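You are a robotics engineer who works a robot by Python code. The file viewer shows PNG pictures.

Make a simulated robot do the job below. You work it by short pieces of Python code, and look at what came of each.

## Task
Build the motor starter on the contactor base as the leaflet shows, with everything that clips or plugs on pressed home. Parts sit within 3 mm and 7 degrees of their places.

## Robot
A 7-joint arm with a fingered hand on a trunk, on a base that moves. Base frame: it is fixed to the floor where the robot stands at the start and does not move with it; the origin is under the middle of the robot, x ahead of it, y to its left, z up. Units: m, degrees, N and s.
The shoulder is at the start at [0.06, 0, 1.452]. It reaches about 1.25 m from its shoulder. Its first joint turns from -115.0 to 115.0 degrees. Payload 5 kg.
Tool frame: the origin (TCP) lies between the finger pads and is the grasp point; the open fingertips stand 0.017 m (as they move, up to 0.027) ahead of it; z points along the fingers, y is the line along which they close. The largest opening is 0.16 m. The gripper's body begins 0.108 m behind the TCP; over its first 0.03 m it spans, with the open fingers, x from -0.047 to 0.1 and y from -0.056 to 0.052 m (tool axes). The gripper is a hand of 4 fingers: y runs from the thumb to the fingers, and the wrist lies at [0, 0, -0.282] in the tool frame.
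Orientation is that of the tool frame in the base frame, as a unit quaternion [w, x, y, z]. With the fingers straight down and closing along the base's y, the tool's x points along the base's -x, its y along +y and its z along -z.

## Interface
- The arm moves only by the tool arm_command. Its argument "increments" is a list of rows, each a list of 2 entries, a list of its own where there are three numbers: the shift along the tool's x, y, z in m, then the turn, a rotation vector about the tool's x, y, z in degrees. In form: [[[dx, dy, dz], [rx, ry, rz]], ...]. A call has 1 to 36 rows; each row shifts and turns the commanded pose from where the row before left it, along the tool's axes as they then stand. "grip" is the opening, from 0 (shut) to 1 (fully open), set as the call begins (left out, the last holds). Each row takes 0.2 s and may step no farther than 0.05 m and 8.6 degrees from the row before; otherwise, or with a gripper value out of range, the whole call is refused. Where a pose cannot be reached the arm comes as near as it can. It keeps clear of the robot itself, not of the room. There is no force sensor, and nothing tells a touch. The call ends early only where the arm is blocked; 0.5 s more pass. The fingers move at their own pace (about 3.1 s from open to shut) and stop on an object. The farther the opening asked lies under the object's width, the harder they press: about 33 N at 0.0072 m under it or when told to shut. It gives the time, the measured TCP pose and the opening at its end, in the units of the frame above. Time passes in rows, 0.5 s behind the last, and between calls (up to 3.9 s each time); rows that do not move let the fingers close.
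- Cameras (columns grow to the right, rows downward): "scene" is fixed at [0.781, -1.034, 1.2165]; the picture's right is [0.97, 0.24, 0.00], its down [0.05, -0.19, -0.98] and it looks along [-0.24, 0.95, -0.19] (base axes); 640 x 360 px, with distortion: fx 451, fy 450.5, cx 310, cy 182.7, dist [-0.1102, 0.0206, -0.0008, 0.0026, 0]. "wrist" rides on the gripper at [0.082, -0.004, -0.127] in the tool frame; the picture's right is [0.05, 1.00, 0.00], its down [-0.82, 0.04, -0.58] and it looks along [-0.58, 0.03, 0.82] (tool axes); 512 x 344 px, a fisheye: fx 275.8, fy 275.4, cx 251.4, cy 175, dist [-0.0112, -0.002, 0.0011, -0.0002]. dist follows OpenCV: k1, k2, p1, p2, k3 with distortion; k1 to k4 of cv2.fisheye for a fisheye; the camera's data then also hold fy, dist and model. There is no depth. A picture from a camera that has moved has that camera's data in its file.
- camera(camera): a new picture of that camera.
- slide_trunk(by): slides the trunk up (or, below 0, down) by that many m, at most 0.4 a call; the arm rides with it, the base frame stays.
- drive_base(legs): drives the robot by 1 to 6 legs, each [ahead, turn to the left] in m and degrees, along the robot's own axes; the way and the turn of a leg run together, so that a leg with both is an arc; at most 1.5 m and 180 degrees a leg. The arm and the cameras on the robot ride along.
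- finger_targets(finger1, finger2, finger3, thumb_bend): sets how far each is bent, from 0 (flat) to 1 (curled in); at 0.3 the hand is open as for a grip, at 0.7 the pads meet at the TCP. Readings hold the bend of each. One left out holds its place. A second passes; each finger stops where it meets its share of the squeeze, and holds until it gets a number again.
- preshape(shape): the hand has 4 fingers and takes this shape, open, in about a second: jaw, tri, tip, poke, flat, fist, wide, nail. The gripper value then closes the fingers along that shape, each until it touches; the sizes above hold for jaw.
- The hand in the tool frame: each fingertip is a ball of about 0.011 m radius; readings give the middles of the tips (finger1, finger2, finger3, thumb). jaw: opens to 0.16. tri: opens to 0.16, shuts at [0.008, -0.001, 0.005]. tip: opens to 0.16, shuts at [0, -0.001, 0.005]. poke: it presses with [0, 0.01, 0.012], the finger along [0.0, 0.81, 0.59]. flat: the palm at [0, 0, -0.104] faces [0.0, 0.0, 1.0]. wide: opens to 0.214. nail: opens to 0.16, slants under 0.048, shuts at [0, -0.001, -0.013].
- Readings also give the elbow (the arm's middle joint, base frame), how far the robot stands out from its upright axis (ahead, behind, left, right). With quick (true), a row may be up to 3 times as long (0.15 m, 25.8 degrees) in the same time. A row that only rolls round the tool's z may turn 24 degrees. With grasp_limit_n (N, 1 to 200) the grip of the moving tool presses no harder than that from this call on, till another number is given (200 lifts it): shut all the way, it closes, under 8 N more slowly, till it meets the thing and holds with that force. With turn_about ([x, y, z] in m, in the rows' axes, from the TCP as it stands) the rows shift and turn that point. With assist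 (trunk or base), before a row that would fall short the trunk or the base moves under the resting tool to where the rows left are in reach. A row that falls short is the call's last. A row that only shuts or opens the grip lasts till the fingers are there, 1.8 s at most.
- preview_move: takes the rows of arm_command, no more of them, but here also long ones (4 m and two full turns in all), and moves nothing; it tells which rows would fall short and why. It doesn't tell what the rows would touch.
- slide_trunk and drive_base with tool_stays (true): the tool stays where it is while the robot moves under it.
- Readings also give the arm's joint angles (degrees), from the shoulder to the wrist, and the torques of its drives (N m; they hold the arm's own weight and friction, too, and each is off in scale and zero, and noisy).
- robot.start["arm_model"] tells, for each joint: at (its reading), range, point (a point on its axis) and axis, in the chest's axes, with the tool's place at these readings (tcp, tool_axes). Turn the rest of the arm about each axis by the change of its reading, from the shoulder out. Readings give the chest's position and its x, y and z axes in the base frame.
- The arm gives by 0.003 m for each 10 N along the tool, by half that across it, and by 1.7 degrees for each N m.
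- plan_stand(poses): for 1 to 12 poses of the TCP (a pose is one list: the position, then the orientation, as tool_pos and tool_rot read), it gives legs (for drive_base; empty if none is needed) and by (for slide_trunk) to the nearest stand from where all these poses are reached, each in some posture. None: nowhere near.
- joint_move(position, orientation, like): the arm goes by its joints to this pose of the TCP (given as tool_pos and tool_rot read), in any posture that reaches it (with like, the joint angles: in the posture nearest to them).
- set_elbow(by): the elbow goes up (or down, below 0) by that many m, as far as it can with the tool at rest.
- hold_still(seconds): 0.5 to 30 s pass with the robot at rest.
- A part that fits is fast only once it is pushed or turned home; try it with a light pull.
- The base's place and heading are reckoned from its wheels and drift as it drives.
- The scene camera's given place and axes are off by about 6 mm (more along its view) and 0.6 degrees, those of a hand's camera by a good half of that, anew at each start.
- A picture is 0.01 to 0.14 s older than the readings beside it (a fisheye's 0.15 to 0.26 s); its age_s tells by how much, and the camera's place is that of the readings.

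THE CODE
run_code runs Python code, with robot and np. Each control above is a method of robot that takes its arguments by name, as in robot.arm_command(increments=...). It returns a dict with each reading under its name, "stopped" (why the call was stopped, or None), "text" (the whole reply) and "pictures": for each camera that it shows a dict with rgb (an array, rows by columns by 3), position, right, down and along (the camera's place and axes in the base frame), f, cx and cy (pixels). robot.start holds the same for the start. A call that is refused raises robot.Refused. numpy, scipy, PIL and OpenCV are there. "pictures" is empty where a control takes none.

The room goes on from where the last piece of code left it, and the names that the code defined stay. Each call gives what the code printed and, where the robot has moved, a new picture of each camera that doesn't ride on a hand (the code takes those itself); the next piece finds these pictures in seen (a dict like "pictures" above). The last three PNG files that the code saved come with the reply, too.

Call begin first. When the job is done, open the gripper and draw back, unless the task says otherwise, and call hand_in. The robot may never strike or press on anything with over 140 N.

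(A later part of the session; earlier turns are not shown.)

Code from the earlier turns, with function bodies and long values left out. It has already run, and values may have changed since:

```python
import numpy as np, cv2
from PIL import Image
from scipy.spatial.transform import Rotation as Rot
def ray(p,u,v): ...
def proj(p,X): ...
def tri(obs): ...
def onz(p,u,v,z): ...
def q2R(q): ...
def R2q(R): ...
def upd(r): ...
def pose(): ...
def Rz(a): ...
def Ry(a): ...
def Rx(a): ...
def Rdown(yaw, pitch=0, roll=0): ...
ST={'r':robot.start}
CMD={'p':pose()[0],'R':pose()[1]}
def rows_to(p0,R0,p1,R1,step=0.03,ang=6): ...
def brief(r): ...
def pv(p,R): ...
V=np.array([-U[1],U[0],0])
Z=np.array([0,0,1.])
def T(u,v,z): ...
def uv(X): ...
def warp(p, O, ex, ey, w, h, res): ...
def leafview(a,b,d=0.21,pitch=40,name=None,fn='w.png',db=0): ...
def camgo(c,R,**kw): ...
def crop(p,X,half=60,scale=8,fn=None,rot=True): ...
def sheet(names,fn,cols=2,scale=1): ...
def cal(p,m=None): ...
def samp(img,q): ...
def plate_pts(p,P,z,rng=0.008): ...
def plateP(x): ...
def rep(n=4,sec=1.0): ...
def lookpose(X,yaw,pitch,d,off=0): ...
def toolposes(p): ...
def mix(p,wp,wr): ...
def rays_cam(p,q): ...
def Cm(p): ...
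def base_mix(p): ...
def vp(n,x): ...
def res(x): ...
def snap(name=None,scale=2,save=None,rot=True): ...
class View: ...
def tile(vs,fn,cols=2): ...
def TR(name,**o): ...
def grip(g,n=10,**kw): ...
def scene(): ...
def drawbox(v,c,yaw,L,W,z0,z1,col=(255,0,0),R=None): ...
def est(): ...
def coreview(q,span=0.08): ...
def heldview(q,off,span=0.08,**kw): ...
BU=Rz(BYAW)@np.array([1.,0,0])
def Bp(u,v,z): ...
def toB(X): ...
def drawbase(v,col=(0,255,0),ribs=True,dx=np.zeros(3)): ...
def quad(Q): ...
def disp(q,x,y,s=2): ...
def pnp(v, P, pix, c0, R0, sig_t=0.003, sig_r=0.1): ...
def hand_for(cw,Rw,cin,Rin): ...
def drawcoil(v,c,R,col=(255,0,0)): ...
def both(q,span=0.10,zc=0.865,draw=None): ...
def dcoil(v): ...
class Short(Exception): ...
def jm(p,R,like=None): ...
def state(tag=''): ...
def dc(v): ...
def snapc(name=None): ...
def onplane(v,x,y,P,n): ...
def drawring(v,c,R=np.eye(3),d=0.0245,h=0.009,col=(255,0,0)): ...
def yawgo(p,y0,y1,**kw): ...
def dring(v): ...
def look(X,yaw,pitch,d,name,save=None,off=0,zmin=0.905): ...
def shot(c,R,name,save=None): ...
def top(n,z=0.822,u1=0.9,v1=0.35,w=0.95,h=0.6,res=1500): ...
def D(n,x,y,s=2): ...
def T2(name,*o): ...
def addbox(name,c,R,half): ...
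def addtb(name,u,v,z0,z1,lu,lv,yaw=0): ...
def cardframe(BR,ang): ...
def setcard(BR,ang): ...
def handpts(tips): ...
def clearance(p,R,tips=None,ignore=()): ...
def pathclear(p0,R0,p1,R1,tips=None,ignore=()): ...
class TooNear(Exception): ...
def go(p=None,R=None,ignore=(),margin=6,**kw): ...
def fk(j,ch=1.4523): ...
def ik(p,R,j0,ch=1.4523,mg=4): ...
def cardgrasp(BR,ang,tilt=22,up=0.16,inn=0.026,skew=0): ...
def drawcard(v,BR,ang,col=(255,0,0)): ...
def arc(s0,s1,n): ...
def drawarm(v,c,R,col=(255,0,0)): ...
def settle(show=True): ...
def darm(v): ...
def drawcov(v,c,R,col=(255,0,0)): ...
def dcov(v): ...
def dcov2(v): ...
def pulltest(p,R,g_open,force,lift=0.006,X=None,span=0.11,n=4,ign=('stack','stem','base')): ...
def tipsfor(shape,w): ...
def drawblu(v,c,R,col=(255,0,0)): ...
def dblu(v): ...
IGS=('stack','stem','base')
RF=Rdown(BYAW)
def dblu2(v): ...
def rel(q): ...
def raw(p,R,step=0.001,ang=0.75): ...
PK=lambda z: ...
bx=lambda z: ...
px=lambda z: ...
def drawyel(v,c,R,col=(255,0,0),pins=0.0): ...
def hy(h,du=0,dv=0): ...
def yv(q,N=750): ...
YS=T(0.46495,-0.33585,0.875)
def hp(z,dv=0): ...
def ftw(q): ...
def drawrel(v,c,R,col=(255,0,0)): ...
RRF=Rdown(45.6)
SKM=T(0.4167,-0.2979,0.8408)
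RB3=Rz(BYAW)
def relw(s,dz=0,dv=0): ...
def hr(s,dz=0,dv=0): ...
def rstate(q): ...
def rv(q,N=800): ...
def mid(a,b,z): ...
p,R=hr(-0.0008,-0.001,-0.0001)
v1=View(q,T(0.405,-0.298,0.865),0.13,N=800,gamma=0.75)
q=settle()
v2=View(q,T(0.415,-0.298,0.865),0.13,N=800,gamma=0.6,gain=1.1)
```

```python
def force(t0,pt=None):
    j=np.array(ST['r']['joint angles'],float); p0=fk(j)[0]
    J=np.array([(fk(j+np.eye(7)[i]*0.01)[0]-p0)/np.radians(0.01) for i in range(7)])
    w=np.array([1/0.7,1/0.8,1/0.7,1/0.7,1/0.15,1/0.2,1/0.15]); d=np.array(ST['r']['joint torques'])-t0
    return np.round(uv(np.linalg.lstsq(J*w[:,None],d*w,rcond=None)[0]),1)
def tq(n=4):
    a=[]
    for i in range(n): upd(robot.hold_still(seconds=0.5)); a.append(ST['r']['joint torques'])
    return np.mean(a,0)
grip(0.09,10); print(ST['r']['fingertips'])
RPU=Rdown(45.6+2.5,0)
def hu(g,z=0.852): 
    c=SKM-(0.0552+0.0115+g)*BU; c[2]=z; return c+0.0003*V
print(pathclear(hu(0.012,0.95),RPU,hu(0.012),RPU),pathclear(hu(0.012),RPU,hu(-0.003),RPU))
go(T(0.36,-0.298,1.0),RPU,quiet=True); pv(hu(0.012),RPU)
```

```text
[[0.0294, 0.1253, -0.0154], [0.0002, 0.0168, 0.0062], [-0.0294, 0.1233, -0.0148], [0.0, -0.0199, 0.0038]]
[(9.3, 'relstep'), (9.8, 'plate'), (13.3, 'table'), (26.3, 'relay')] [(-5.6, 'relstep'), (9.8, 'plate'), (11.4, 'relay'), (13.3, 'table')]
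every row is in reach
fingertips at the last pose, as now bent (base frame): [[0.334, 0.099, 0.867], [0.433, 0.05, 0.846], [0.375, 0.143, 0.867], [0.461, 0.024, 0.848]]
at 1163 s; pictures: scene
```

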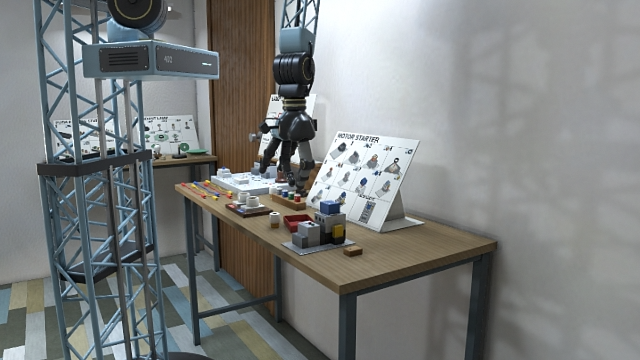

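```python
RPU=Rdown(45.6-2.7,0)
go(hu(0.012,0.95),RPU,quiet=True); go(hu(0.012),RPU,step=0.012,quiet=True); go(hu(0.003),RPU,step=0.003,quiet=True,ignore=('relstep',)); q=settle(); t0=tq(); state()
def ft2(q): return [np.round(RB3.T@(q['t']+q['R']@np.array(ST['r']['fingertips'][i])-SKM)*1000,1).tolist() for i in (1,3)]
print(ft2(q)); ims=[View(q,T(0.375,-0.298,0.85),0.13,N=750,gamma=0.75)]
for g in (0.0,-0.0015,-0.003):
    q=raw(hu(g),RPU); state(); print('   ',ft2(q),force(t0))
ims.append(View(q,T(0.375,-0.298,0.85),0.13,N=750,gamma=0.75)); tile(ims,'a.png',2)
```

```text
est-cmd mm [-0.3  0.9 -0.2] rot [0.08 0.05 0.05]
 cmd z 852.0 w 0.0153 [-0.0001, 0.0178, 0.0061] [0.0, -0.0199, 0.0038] [2.0, -37.84, -5.36, 3.86, -0.35, 0.13, -0.24]
[[-69.1, 19.0, 4.9], [-70.9, -18.7, 7.2]]
 cmd z 852.0 w 0.0153 [-0.0001, 0.0178, 0.0061] [0.0, -0.0199, 0.0038] [1.54, -39.18, -5.19, 4.43, -0.21, 0.06, -0.17]
    [[-66.3, 19.3, 5.6], [-68.2, -18.4, 7.9]] [ 0.3 -0.   4. ]
 cmd z 852.0 w 0.0153 [-0.0001, 0.0178, 0.0061] [0.0, -0.0199, 0.0038] [1.74, -39.2, -4.04, 1.45, -0.09, -0.69, -0.27]
    [[-66.4, 19.5, 5.0], [-68.3, -18.2, 7.2]] [ 3.3 -0.8 -1.4]
 cmd z 852.0 w 0.0149 [0.0005, 0.0176, 0.0061] [0.0003, -0.0196, 0.0042] [0.33, -38.13, -3.74, 0.83, -0.38, -0.83, -0.09]
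    [[-66.7, 19.6, 5.0], [-68.3, -17.6, 6.8]] [ 3.6  0.4 -3.6]
at 1174 s; pictures: scene, a.png
```

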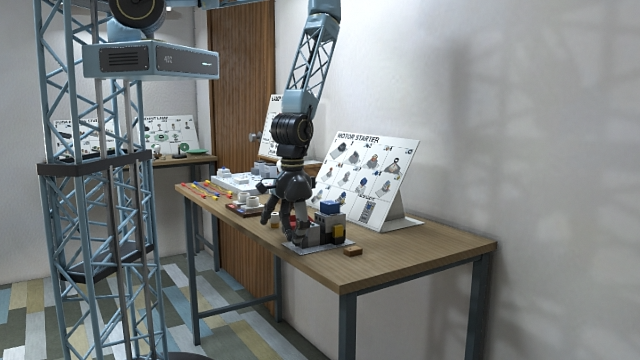

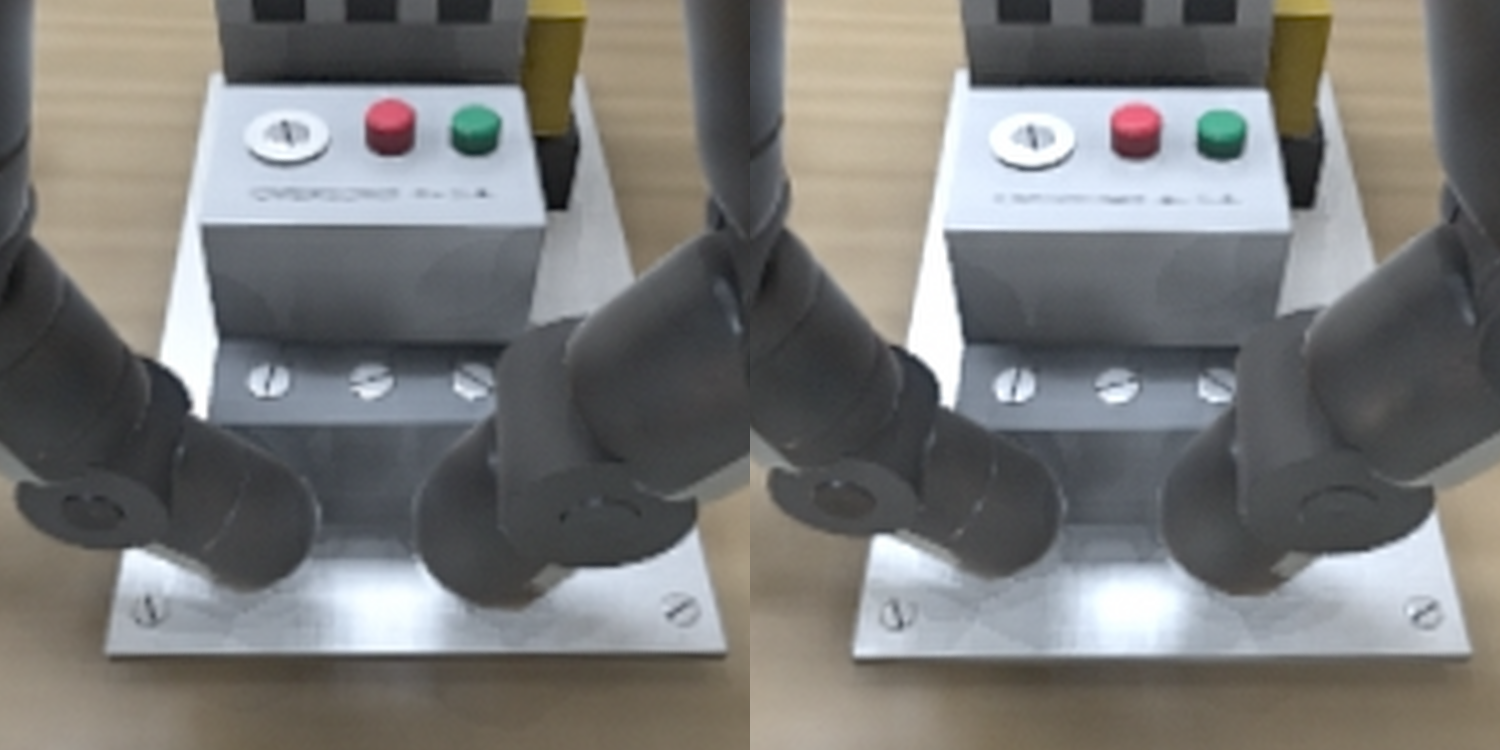

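```python
for g in (-0.006,-0.009,-0.012,-0.015,-0.018):
    q=raw(hu(g),RPU); state(); F=force(t0); print('   ',ft2(q),F, np.round(uv(np.degrees(Rot.from_matrix(q['R']@RPU.T).as_rotvec())),2))
    if F[0]>24 or ST['r']['stopped']: break
tile([ims[0],View(q,T(0.375,-0.298,0.85),0.13,N=750,gamma=0.75)],'a.png',2)
```

```text
cmd z 852.0 w 0.0147 [0.0005, 0.0176, 0.0061] [0.0003, -0.0196, 0.0042] [-0.12, -44.91, -2.02, -2.71, 0.05, -2.38, -0.17]
    [[-65.9, 18.7, 5.8], [-67.5, -18.5, 7.7]] [10.1 -0.   3. ] [-0.02  0.3  -0.01]
 cmd z 852.0 w 0.0145 [0.0004, 0.0184, 0.0062] [0.0003, -0.0196, 0.0042] [-0.78, -47.38, -1.65, -5.07, 0.07, -3.41, -0.21]
    [[-65.2, 19.5, 5.9], [-67.0, -18.5, 7.9]] [13.7  0.   4.4] [ 0.06  0.41 -0.23]
 cmd z 852.0 w 0.0152 [-0.0003, 0.017, 0.0061] [0.0001, -0.0201, 0.0044] [-3.73, -51.17, -0.39, -10.02, 0.36, -5.01, -0.42]
    [[-63.2, 18.9, 5.9], [-65.5, -18.1, 7.6]] [20.5 -0.4  4. ] [ 0.03  0.61 -0.35]
 cmd z 852.0 w 0.0141 [-0.0003, 0.0178, 0.0056] [0.0001, -0.0201, 0.0044] [-5.0, -55.05, 2.92, -13.1, 0.24, -6.5, -0.22]
    [[-63.6, 19.1, 6.7], [-66.3, -18.7, 7.9]] [25.9  1.9  6.1] [ 0.06  0.73 -0.79]
at 1179 s; pictures: scene, a.png
```

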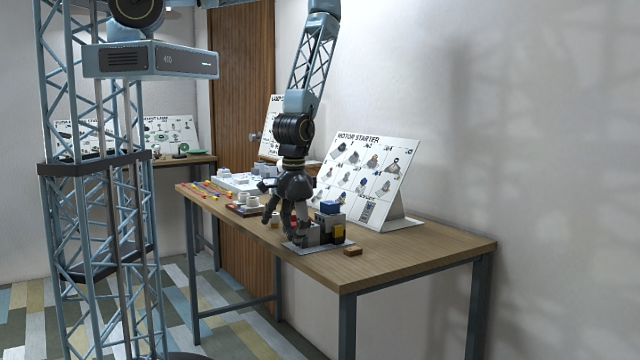

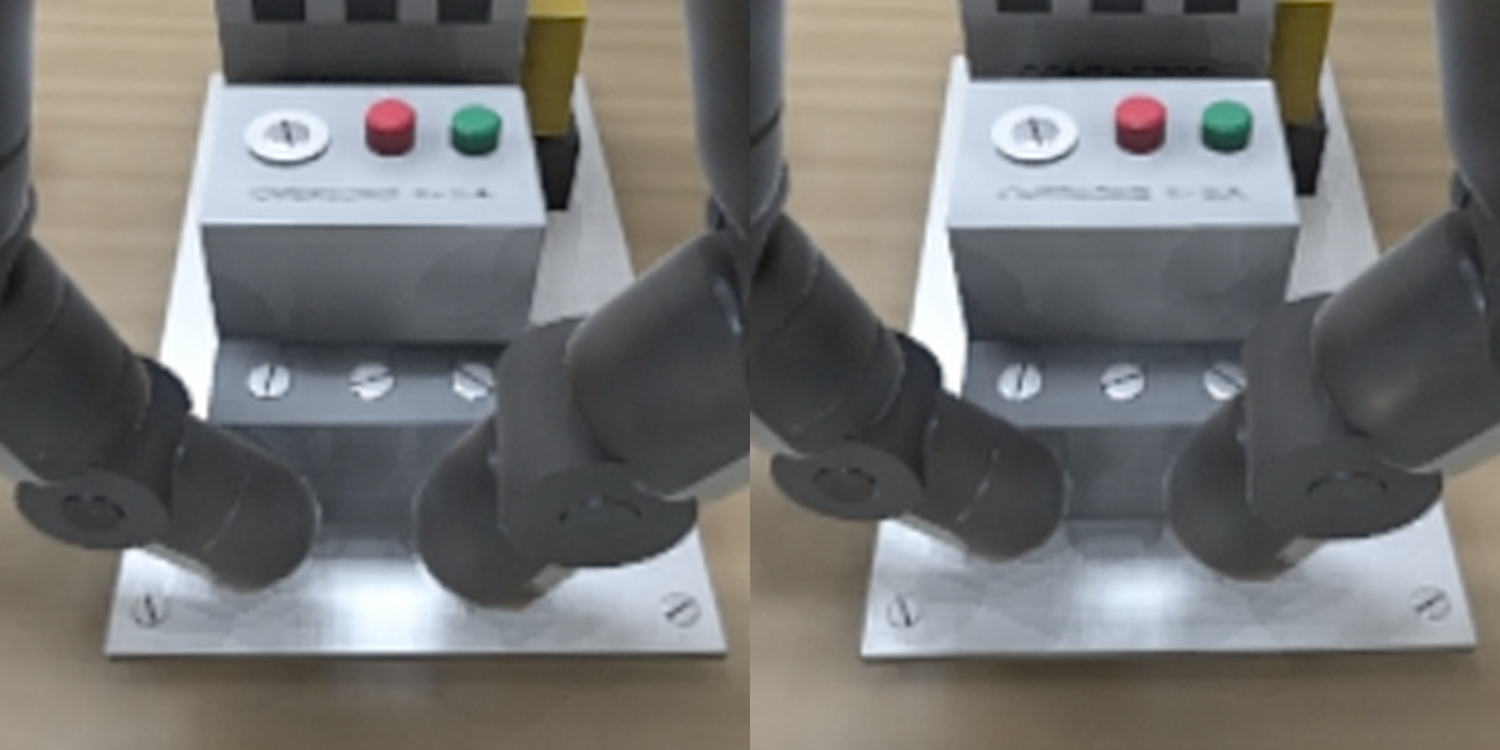

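```python
for g in (-0.018,-0.0205):
    q=raw(hu(g),RPU); state(); F=force(t0); print('   ',ft2(q),F, np.round(uv(np.degrees(Rot.from_matrix(q['R']@RPU.T).as_rotvec())),2))
    if F[0]>34 or ST['r']['stopped']: break
raw(hu(0.002),RPU,step=0.002); go(hu(0.012),RPU,step=0.004,quiet=True,ignore=('relstep',)); q=settle(); state()
v1=View(q,T(0.385,-0.298,0.86),0.14,N=800,gamma=0.75); drawrel(v1,relw(0),RB3)
go(hu(0.012,0.94),RPU,step=0.015,quiet=True); grip(0.48,8); go(T(0.393,-0.2985,0.94),RRF,quiet=True); q=settle()
v2=View(q,T(0.405,-0.298,0.865),0.14,N=800,gamma=0.75); drawrel(v2,relw(0),RB3); drawcov(v2,Bp(0.0003,-0.0005,0.901),RB3,(0,0,255)); tile([v1,v2],'a.png',2)
```

```text
cmd z 852.0 w 0.0154 [-0.0003, 0.0178, 0.0056] [0.0001, -0.0201, 0.0044] [-6.46, -58.1, 2.28, -17.09, 0.47, -8.06, -0.55]
    [[-62.9, 19.5, 5.1], [-65.6, -18.3, 6.3]] [31.6  0.5  6.4] [ 0.05  0.9  -0.91]
 cmd z 852.0 w 0.0137 [-0.0003, 0.0178, 0.0056] [0.0001, -0.0201, 0.0044] [-8.05, -61.78, 4.94, -21.86, 0.86, -9.33, -0.53]
    [[-63.1, 19.1, 6.6], [-65.9, -18.7, 8.0]] [37.8 -0.1  4.8] [-0.13  1.01 -1.02]
est-cmd mm [-1.1  0.8  0.3] rot [-0.09 -0.04 -0.07]
 cmd z 852.0 w 0.015 [-0.0003, 0.0178, 0.0056] [-0.0001, -0.0198, 0.0034] [2.05, -36.49, -3.93, 5.58, -0.34, 0.0, -0.19]
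est-cmd mm [-0.8 -0.   0.3] rot [-0.14 -0.06 -0.2 ]
at 1192 s; pictures: scene, a.png
```

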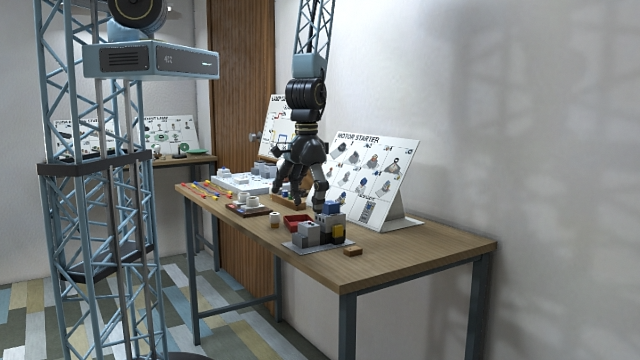

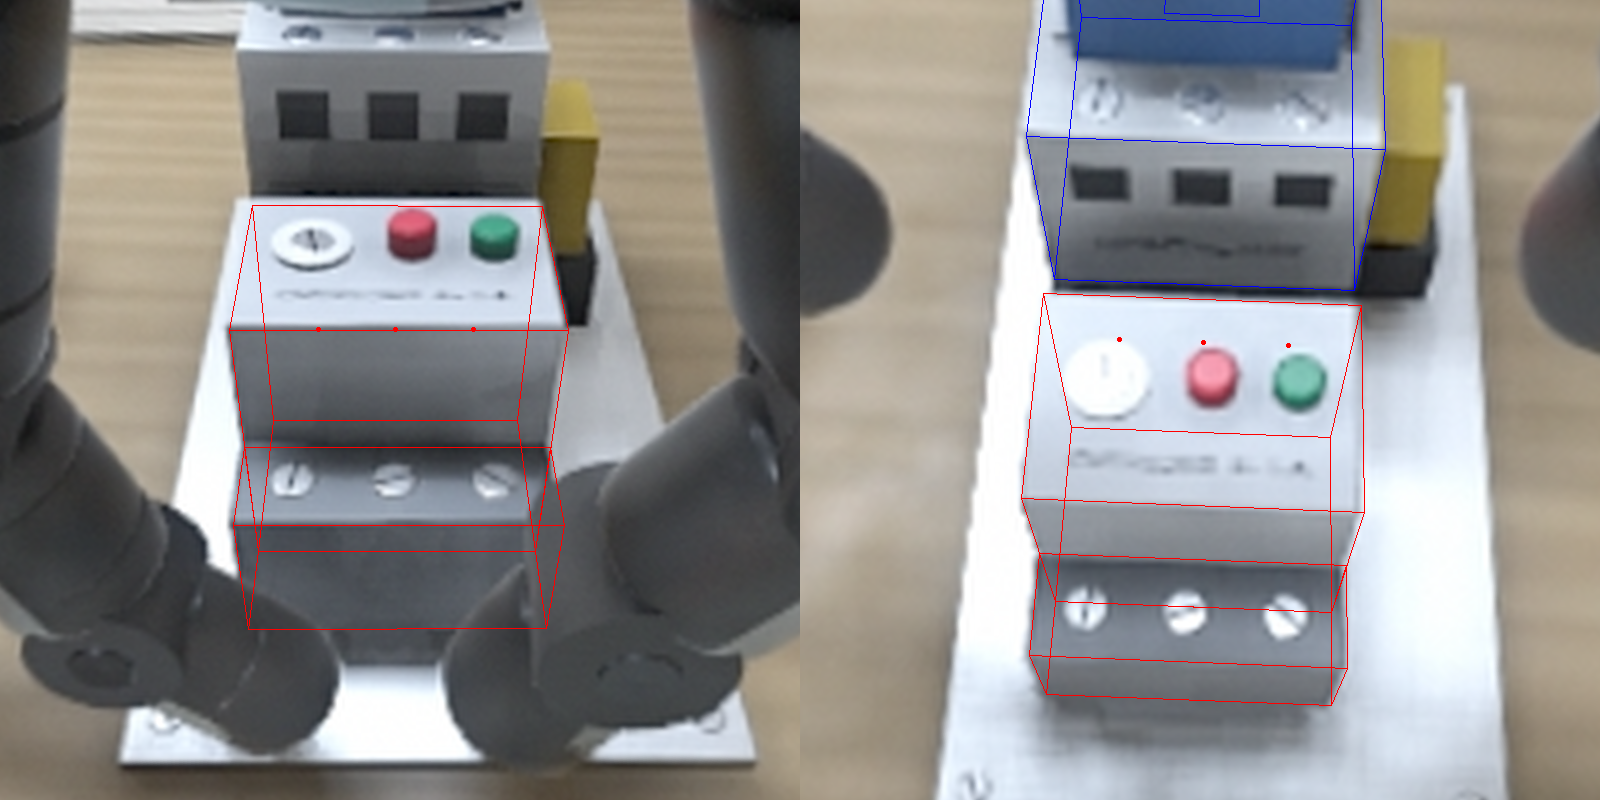

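```python
PQ=relw(0)+RB3@np.array([-0.002,0,-0.013])-RRF@np.array([0,-0.001,0.005])-0.0008*V
IGR=('relay','relstep')
go(PQ,RRF,step=0.012,quiet=True,ignore=IGR); q=settle(); t0=tq()
grip(0,10,grasp_limit_n=2); upd(robot.hold_still(seconds=4)); state('shut'); print(force(t0)); q1=snap()
def rw(q): 
    v=View(q,T(0.405,-0.298,0.875),0.11,N=520,gamma=0.75); return v
ims=[rw(q1)]
for i in range(4):
    q=raw(CMD['p']-0.0015*BU,RRF); state(); F=force(t0); print('   ',np.round(uv(q['t']-PQ)*1000,1),F)
    if i in (1,3) or F[0]<-4.5: ims.append(rw(q))
    if F[0]<-4.5: break
tile(ims,'a.png',3)
```

```text
est-cmd mm [-0.6 -0.   0.3] rot [-0.16 -0.05 -0.2 ]
shut cmd z 871.8 w 0.0513 [-0.0004, 0.0362, 0.0061] [0.0003, -0.0395, 0.0037] [1.7, -38.34, -4.2, 1.54, -0.2, -0.07, -0.27]
[ 0.7 -0.5 -2.5]
 cmd z 871.8 w 0.0512 [-0.0004, 0.0362, 0.0061] [0.0003, -0.0395, 0.0037] [3.22, -36.65, -4.24, 4.15, -0.39, 0.68, -0.33]
    [-1.6  0.3  0.4] [-2.7  0.3 -2. ]
 cmd z 871.8 w 0.0513 [-0.0004, 0.0362, 0.0061] [0.0003, -0.0395, 0.0037] [1.09, -37.52, -4.41, 4.59, -0.13, 0.67, -0.01]
    [-3.3  0.4 -0.6] [-2.4  0.6  0.2]
 cmd z 871.8 w 0.0514 [-0.0004, 0.0362, 0.0061] [0.0003, -0.0395, 0.0037] [3.0, -36.42, -4.15, 4.76, -0.43, 0.67, -0.08]
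    [-5.  0.  0.] [-3.1  0.9 -1.6]
 cmd z 871.8 w 0.0514 [-0.0004, 0.0362, 0.0061] [0.0003, -0.0395, 0.0037] [1.73, -37.29, -5.86, 4.59, -0.23, 0.63, -0.21]
    [-6.6  0.1  0.5] [-2.7 -0.1  0.5]
at 1208 s; pictures: scene, a.png
```

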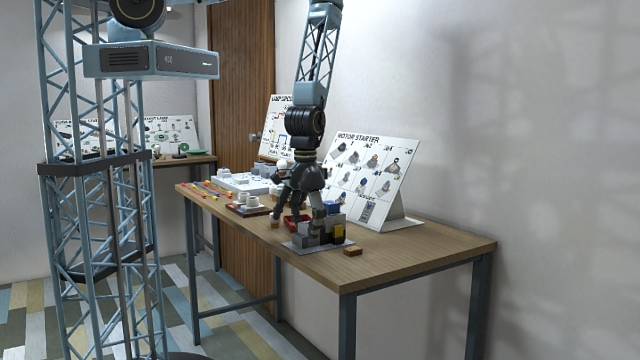

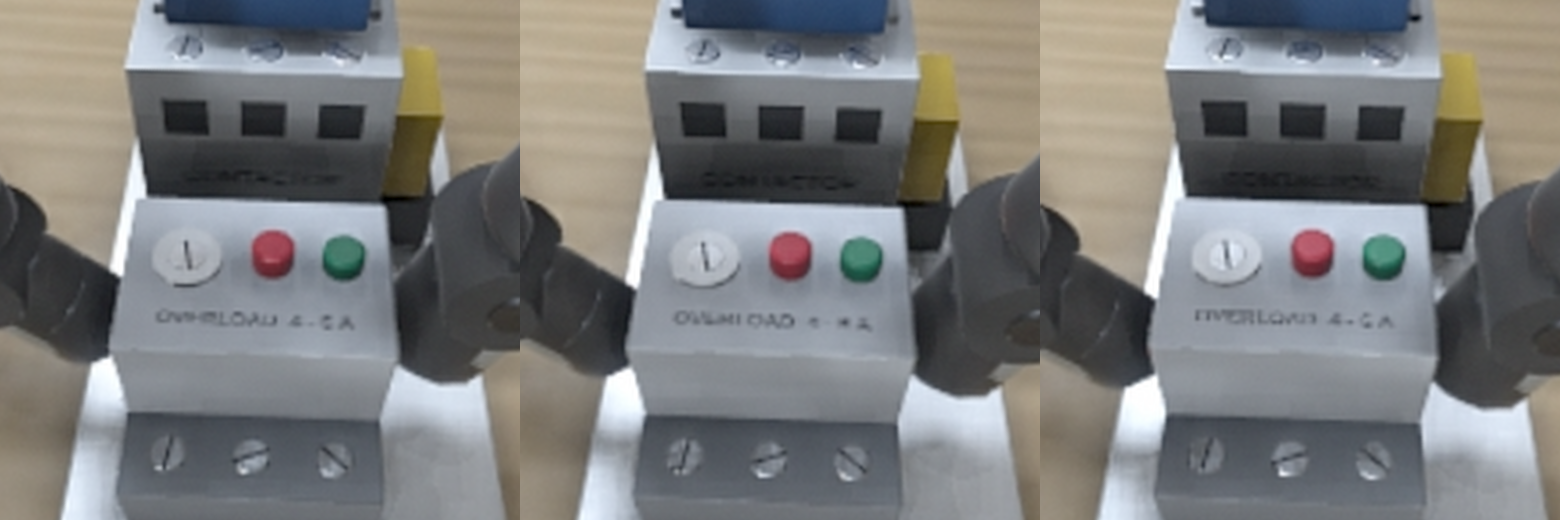

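```python
grip(0.48,10); state('open'); go(CMD['p']+0.11*Z,RRF,step=0.012,quiet=True,ignore=IGR)
grip(0.36,6); go(bx(0.985),RF,quiet=True); go(bx(0.95),RF,step=0.012,quiet=True,ignore=IGS); go(Bp(0.0003,0.0002,0.9285),RF,step=0.006,quiet=True,ignore=IGS); q=settle(); t0=tq(6); state()
for i in (1,3): print(np.round(toB(q['t']+q['R']@np.array(ST['r']['fingertips'][i]))*1000,1))
grip(0,10,grasp_limit_n=2); upd(robot.hold_still(seconds=4)); state('shut'); f=ST['r']['fingertips']; print('gap',f[1][1]-f[3][1]-0.023,force(t0)); q1=snap()
tile([View(q1,Bp(0,0,0.915),0.10,N=700,gamma=0.8)],'a.png',1)
```

```text
open cmd z 871.8 w 0.0755 [0.0006, 0.0474, 0.006] [-0.0003, -0.0514, 0.0035] [1.51, -40.01, -4.16, 2.27, -0.35, 0.07, -0.16]
est-cmd mm [-1.4  0.2  0.2] rot [-0.14 -0.04 -0.16]
 cmd z 928.5 w 0.0568 [-0.0004, 0.0385, 0.0057] [-0.0002, -0.0417, 0.0037] [1.72, -40.25, -1.41, -0.56, -0.15, 0.05, -0.23]
[ -0.6  38.9 922.9]
[ -1.  -41.3 925.1]
shut cmd z 928.5 w 0.0405 [0.0, 0.0302, 0.006] [-0.0004, -0.0342, 0.0042] [1.64, -42.03, -0.17, -0.53, -0.39, -0.12, -0.17]
gap 0.0414 [-0.2  0.9  4.5]
at 1229 s; pictures: scene, a.png
```

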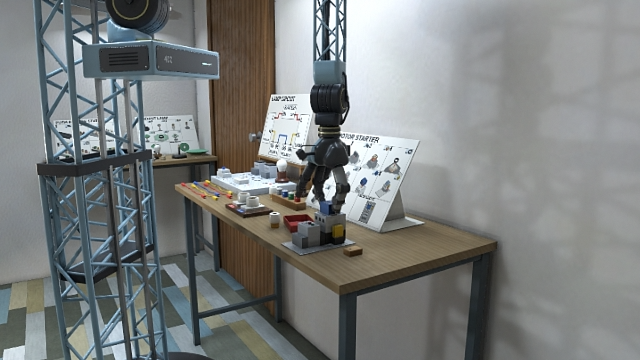

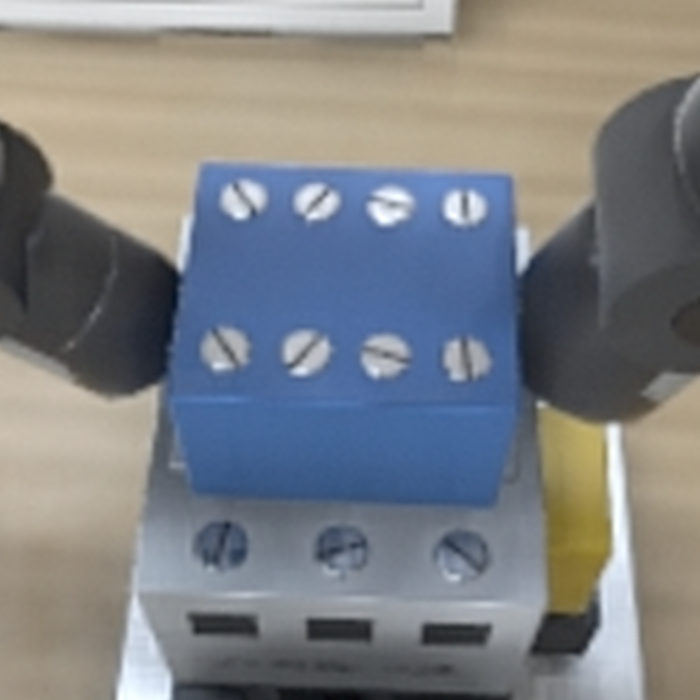

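```python
grip(0,5,grasp_limit_n=1); upd(robot.hold_still(seconds=2)); state('1N'); f=ST['r']['fingertips']; print('gap',f[1][1]-f[3][1]-0.023)
import cv2
def rawimg(n=3): return np.mean([cv2.cvtColor(robot.camera(camera='wrist')['pictures']['wrist']['rgb'],cv2.COLOR_RGB2GRAY).astype(np.float32) for _ in range(n)],0)
vq=View(q1,Bp(0,0,0.915),0.10,N=700)
print([a for a in dir(vq) if not a.startswith('_')], [k for k in q1.keys()])
I0=rawimg(); Image.fromarray(I0.astype(np.uint8)).crop((176,70,336,230)).resize((960,960),Image.LANCZOS).save('a.png')
```

```text
1N cmd z 928.5 w 0.0405 [-0.001, 0.0308, 0.0068] [-0.0004, -0.0342, 0.0042] [1.82, -41.45, -0.64, -1.09, -0.38, -0.03, -0.14]
gap 0.042
['N', 'a', 'd', 'dot', 'dr', 'f', 'im', 'line', 'o', 'obs', 'onz', 'p', 'pr', 'r', 'ray'] ['position', 'right', 'down', 'along', 'f', 'cx', 'cy', 'fy', 'dist', 'model', 'age_s', 'rgb', 'tp', 'tR', 'cp', 'cR', 'tips', 'w', 'R', 't']
at 1233 s; pictures: scene, a.png
```

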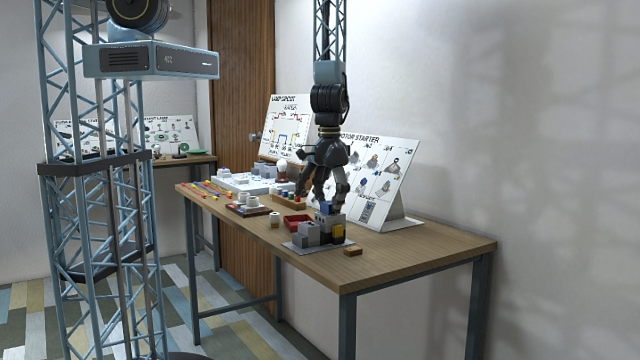

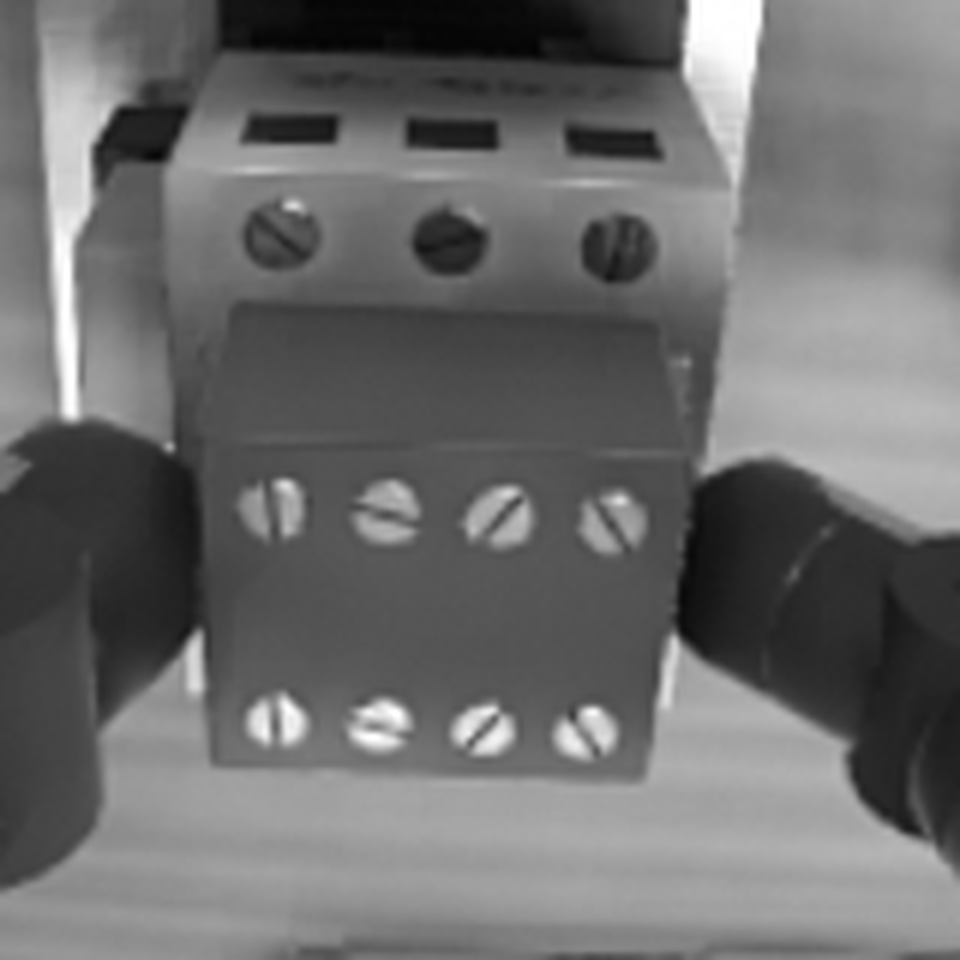

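```python
def shift(A,B,box):
    x0,y0,x1,y1=box; W=np.array([[1,0,x0],[0,1,y0]],np.float32)
    c,W=cv2.findTransformECC(A[y0:y1,x0:x1].copy(),B,W,cv2.MOTION_TRANSLATION,(3,100,1e-6),None,3); return np.round([W[0,2]-x0,W[1,2]-y0],2)
BX={'blue':(214,148,286,198),'cover':(214,86,288,118),'relay':(222,10,290,62),'finger':(296,140,336,190)}
z0=CMD['p'][2]
for i in range(5):
    p=CMD['p']+0.0007*Z; rows=rows_to(CMD['p'],CMD['R'],p,RF,0.0004,0.5); upd(robot.arm_command(increments=rows)); CMD['p']=p; upd(robot.hold_still(seconds=0.6))
    I=rawimg(2); sh={k:shift(I0,I,b) for k,b in BX.items()}; print(round((p[2]-z0)*1000,1),sh,ST['r']['joint torques'][1],force(t0))
    if i>=1 and abs(sh['blue'][1])<0.25*(p[2]-z0)*1000: print('no slip'); break
Image.fromarray(np.hstack([I0[0:230,176:336],I[0:230,176:336]]).astype(np.uint8)).resize((1280,920),Image.LANCZOS).save('a.png')
```

```text
0.7 {'blue': array([-0.23, -0.26], dtype=float32), 'cover': array([ 0.06, -0.21], dtype=float32), 'relay': array([ 0.04, -0.33], dtype=float32), 'finger': array([ 0.02, -0.01], dtype=float32)} -41.24 [ 0.9 -1.4  0.6]
1.4 {'blue': array([-0.17, -0.31], dtype=float32), 'cover': array([-0.18, -0.37], dtype=float32), 'relay': array([-0.27, -0.37], dtype=float32), 'finger': array([ 0.05, -0.01], dtype=float32)} -41.14 [-0.6  2.   3.6]
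no slip
at 1235 s; pictures: scene, a.png
```

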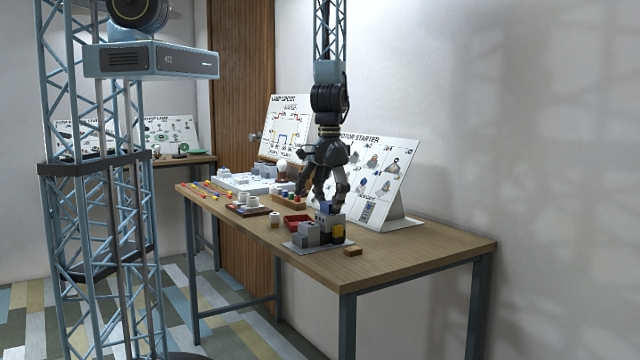

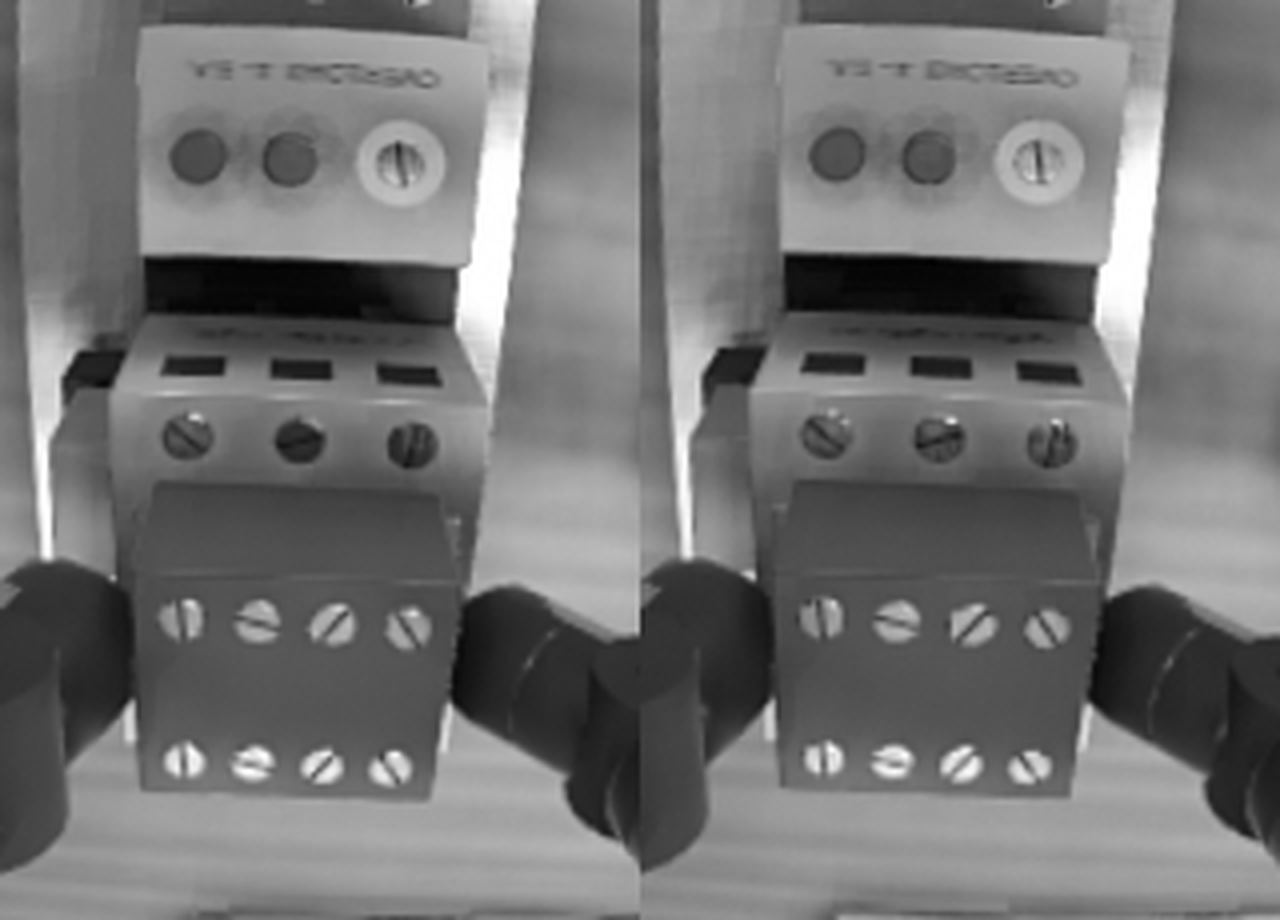

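```python
p=CMD['p']+0.0007*Z; rows=rows_to(CMD['p'],CMD['R'],p,RF,0.0003,0.5); upd(robot.arm_command(increments=rows)); CMD['p']=p
for k in range(2):
    upd(robot.hold_still(seconds=1.0))
    I=rawimg(3); sh={k:shift(I0,I,b) for k,b in BX.items()}; print(round((p[2]-z0)*1000,1),sh,ST['r']['joint torques'][1],force(t0))
```

```text
2.1 {'blue': array([-0.21, -0.35], dtype=float32), 'cover': array([-0.16, -0.38], dtype=float32), 'relay': array([-0.3 , -0.32], dtype=float32), 'finger': array([ 0.04, -0.01], dtype=float32)} -41.06 [-0.2  0.8  2.4]
2.1 {'blue': array([-0.2 , -0.34], dtype=float32), 'cover': array([-0.15, -0.38], dtype=float32), 'relay': array([-0.34, -0.34], dtype=float32), 'finger': array([0.04, 0.  ], dtype=float32)} -41.29 [ 0.  -0.7  1.9]
at 1238 s; pictures: scene
```

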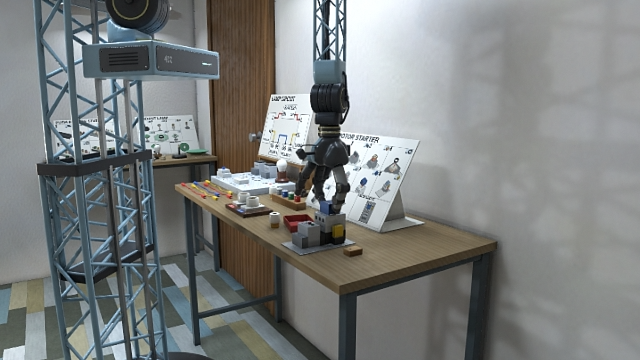

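```python
print(t0)
p=CMD['p']+0.0006*Z; rows=rows_to(CMD['p'],CMD['R'],p,RF,0.0003,0.5); upd(robot.arm_command(increments=rows)); CMD['p']=p
t1=tq(5); I=rawimg(3); sh={k:shift(I0,I,b) for k,b in BX.items()}; print(round((p[2]-z0)*1000,1),sh,np.round(t1-t0,2))
```

```text
[  2.105  -40.1517  -0.2833  -0.84    -0.2033   0.0183  -0.2017]
2.7 {'blue': array([-0.17, -0.43], dtype=float32), 'cover': array([-0.18, -0.44], dtype=float32), 'relay': array([-0.56, -0.54], dtype=float32), 'finger': array([0.05, 0.01], dtype=float32)} [ 0.36 -1.19  0.33  0.11 -0.13 -0.02 -0.03]
at 1242 s; pictures: scene
```

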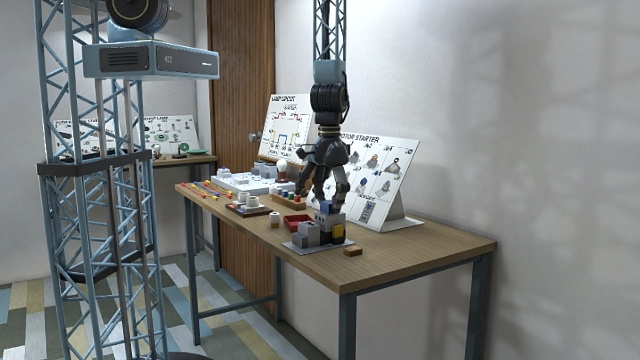

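```python
for i in range(3):
    p=CMD['p']+0.0007*Z; rows=rows_to(CMD['p'],CMD['R'],p,RF,0.0007,0.5); upd(robot.arm_command(increments=rows)); CMD['p']=p
    t1=tq(4); I=rawimg(3); sh={k:shift(I0,I,b) for k,b in BX.items()}; print(round((p[2]-z0)*1000,1),sh,np.round(t1-t0,2),ST['r']['tool_pos'])
    if t1[1]-t0[1]<-2.3 or abs(sh['blue'][1])>1.5 or abs(sh['cover'][1]-sh['blue'][1])>0.5: break
Image.fromarray(np.hstack([I0[0:230,176:336],I[0:230,176:336]]).astype(np.uint8)).resize((1280,920),Image.LANCZOS).save('a.png')
```

```text
3.4 {'blue': array([-0.18, -0.47], dtype=float32), 'cover': array([-0.18, -0.46], dtype=float32), 'relay': array([-0.81,  0.01], dtype=float32), 'finger': array([0.02, 0.  ], dtype=float32)} [ 0.   -1.14  0.28 -0.15 -0.2   0.01  0.04] [0.5363, 0.1266, 0.9309]
4.1 {'blue': array([-0.17, -0.42], dtype=float32), 'cover': array([-0.25, -0.69], dtype=float32), 'relay': array([-0.78, -0.29], dtype=float32), 'finger': array([ 0.04, -0.01], dtype=float32)} [-0.17 -0.67  0.53  0.28  0.03 -0.06 -0.04] [0.5364, 0.1275, 0.9325]
4.8 {'blue': array([-0.19, -0.41], dtype=float32), 'cover': array([-0.16, -0.91], dtype=float32), 'relay': array([-0.76, -0.63], dtype=float32), 'finger': array([ 0.01, -0.01], dtype=float32)} [ 0.45 -0.38  0.69  0.35 -0.07  0.02  0.05] [0.5365, 0.1276, 0.9329]
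at 1249 s; pictures: scene, a.png
```

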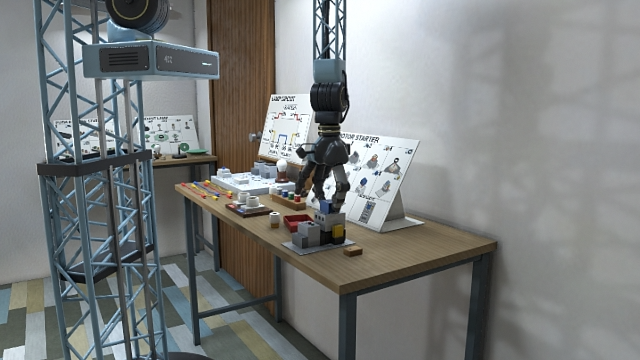

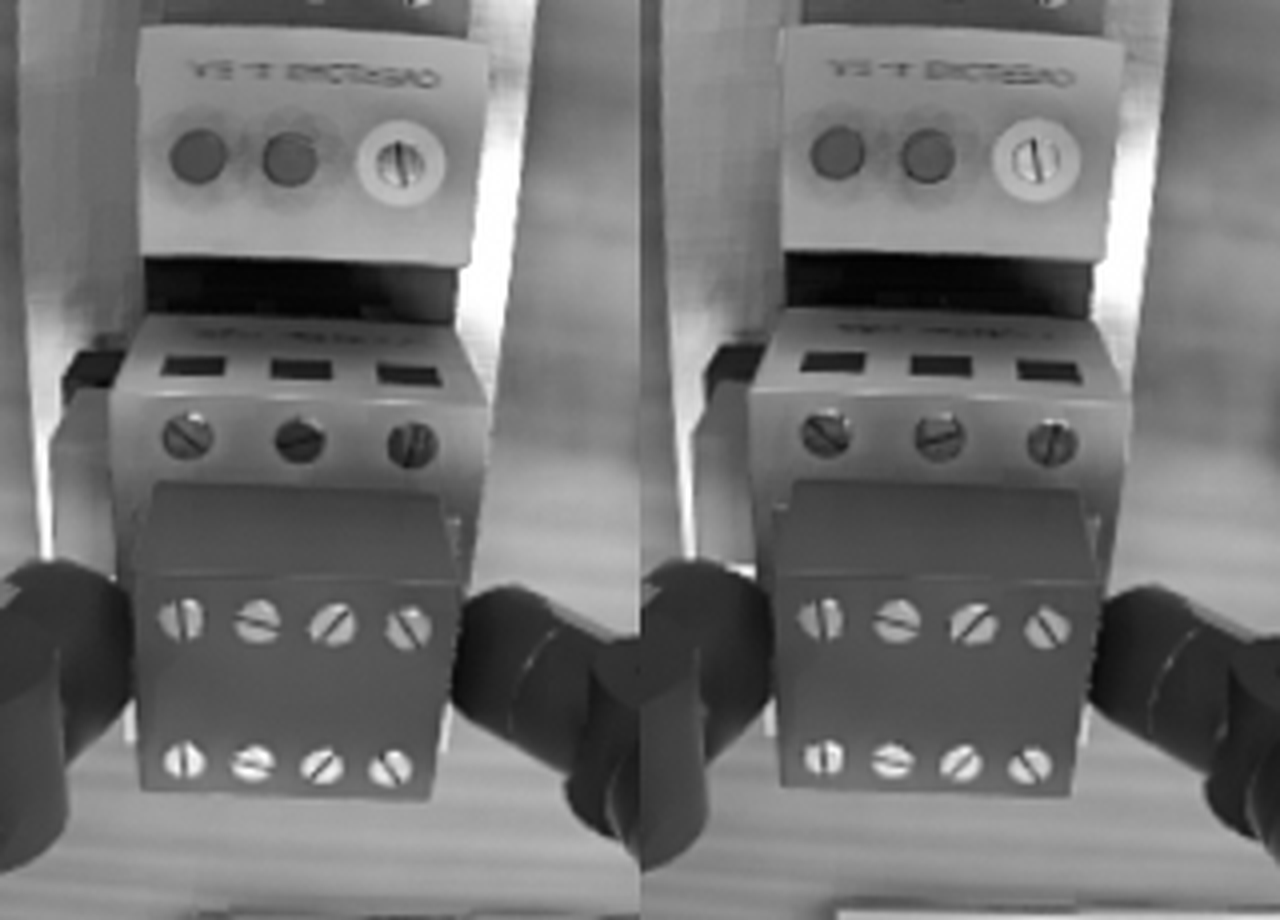

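```python
q2=snap('lift2'); print(np.round(toB(q2['t'])*1000,1),np.round(toB(q1['t'])*1000,1))
ims=[]
for q_ in (q1,q2):
    v=View(q_,Bp(-0.015,0,0.895),0.11,N=900,gamma=0.7); drawblu(v,Bp(0.0005,-0.0005,0.931),RB3); drawcov(v,Bp(0.0003,-0.0005,0.901),RB3,(0,255,0)); drawyel(v,YS,RB3,(255,0,255)); ims.append(v)
tile(ims,'a.png',2)
s=scene(); im=Image.fromarray((s['rgb'] if isinstance(s,dict) else seen['scene']['rgb'])).crop((285,185,365,255)).resize((1120,980),Image.LANCZOS); im.save('b.png')
```

```text
[ -0.5   0.4 932.8] [ -1.1   0.4 928.6]
at 1249 s; pictures: a.png, b.png
```

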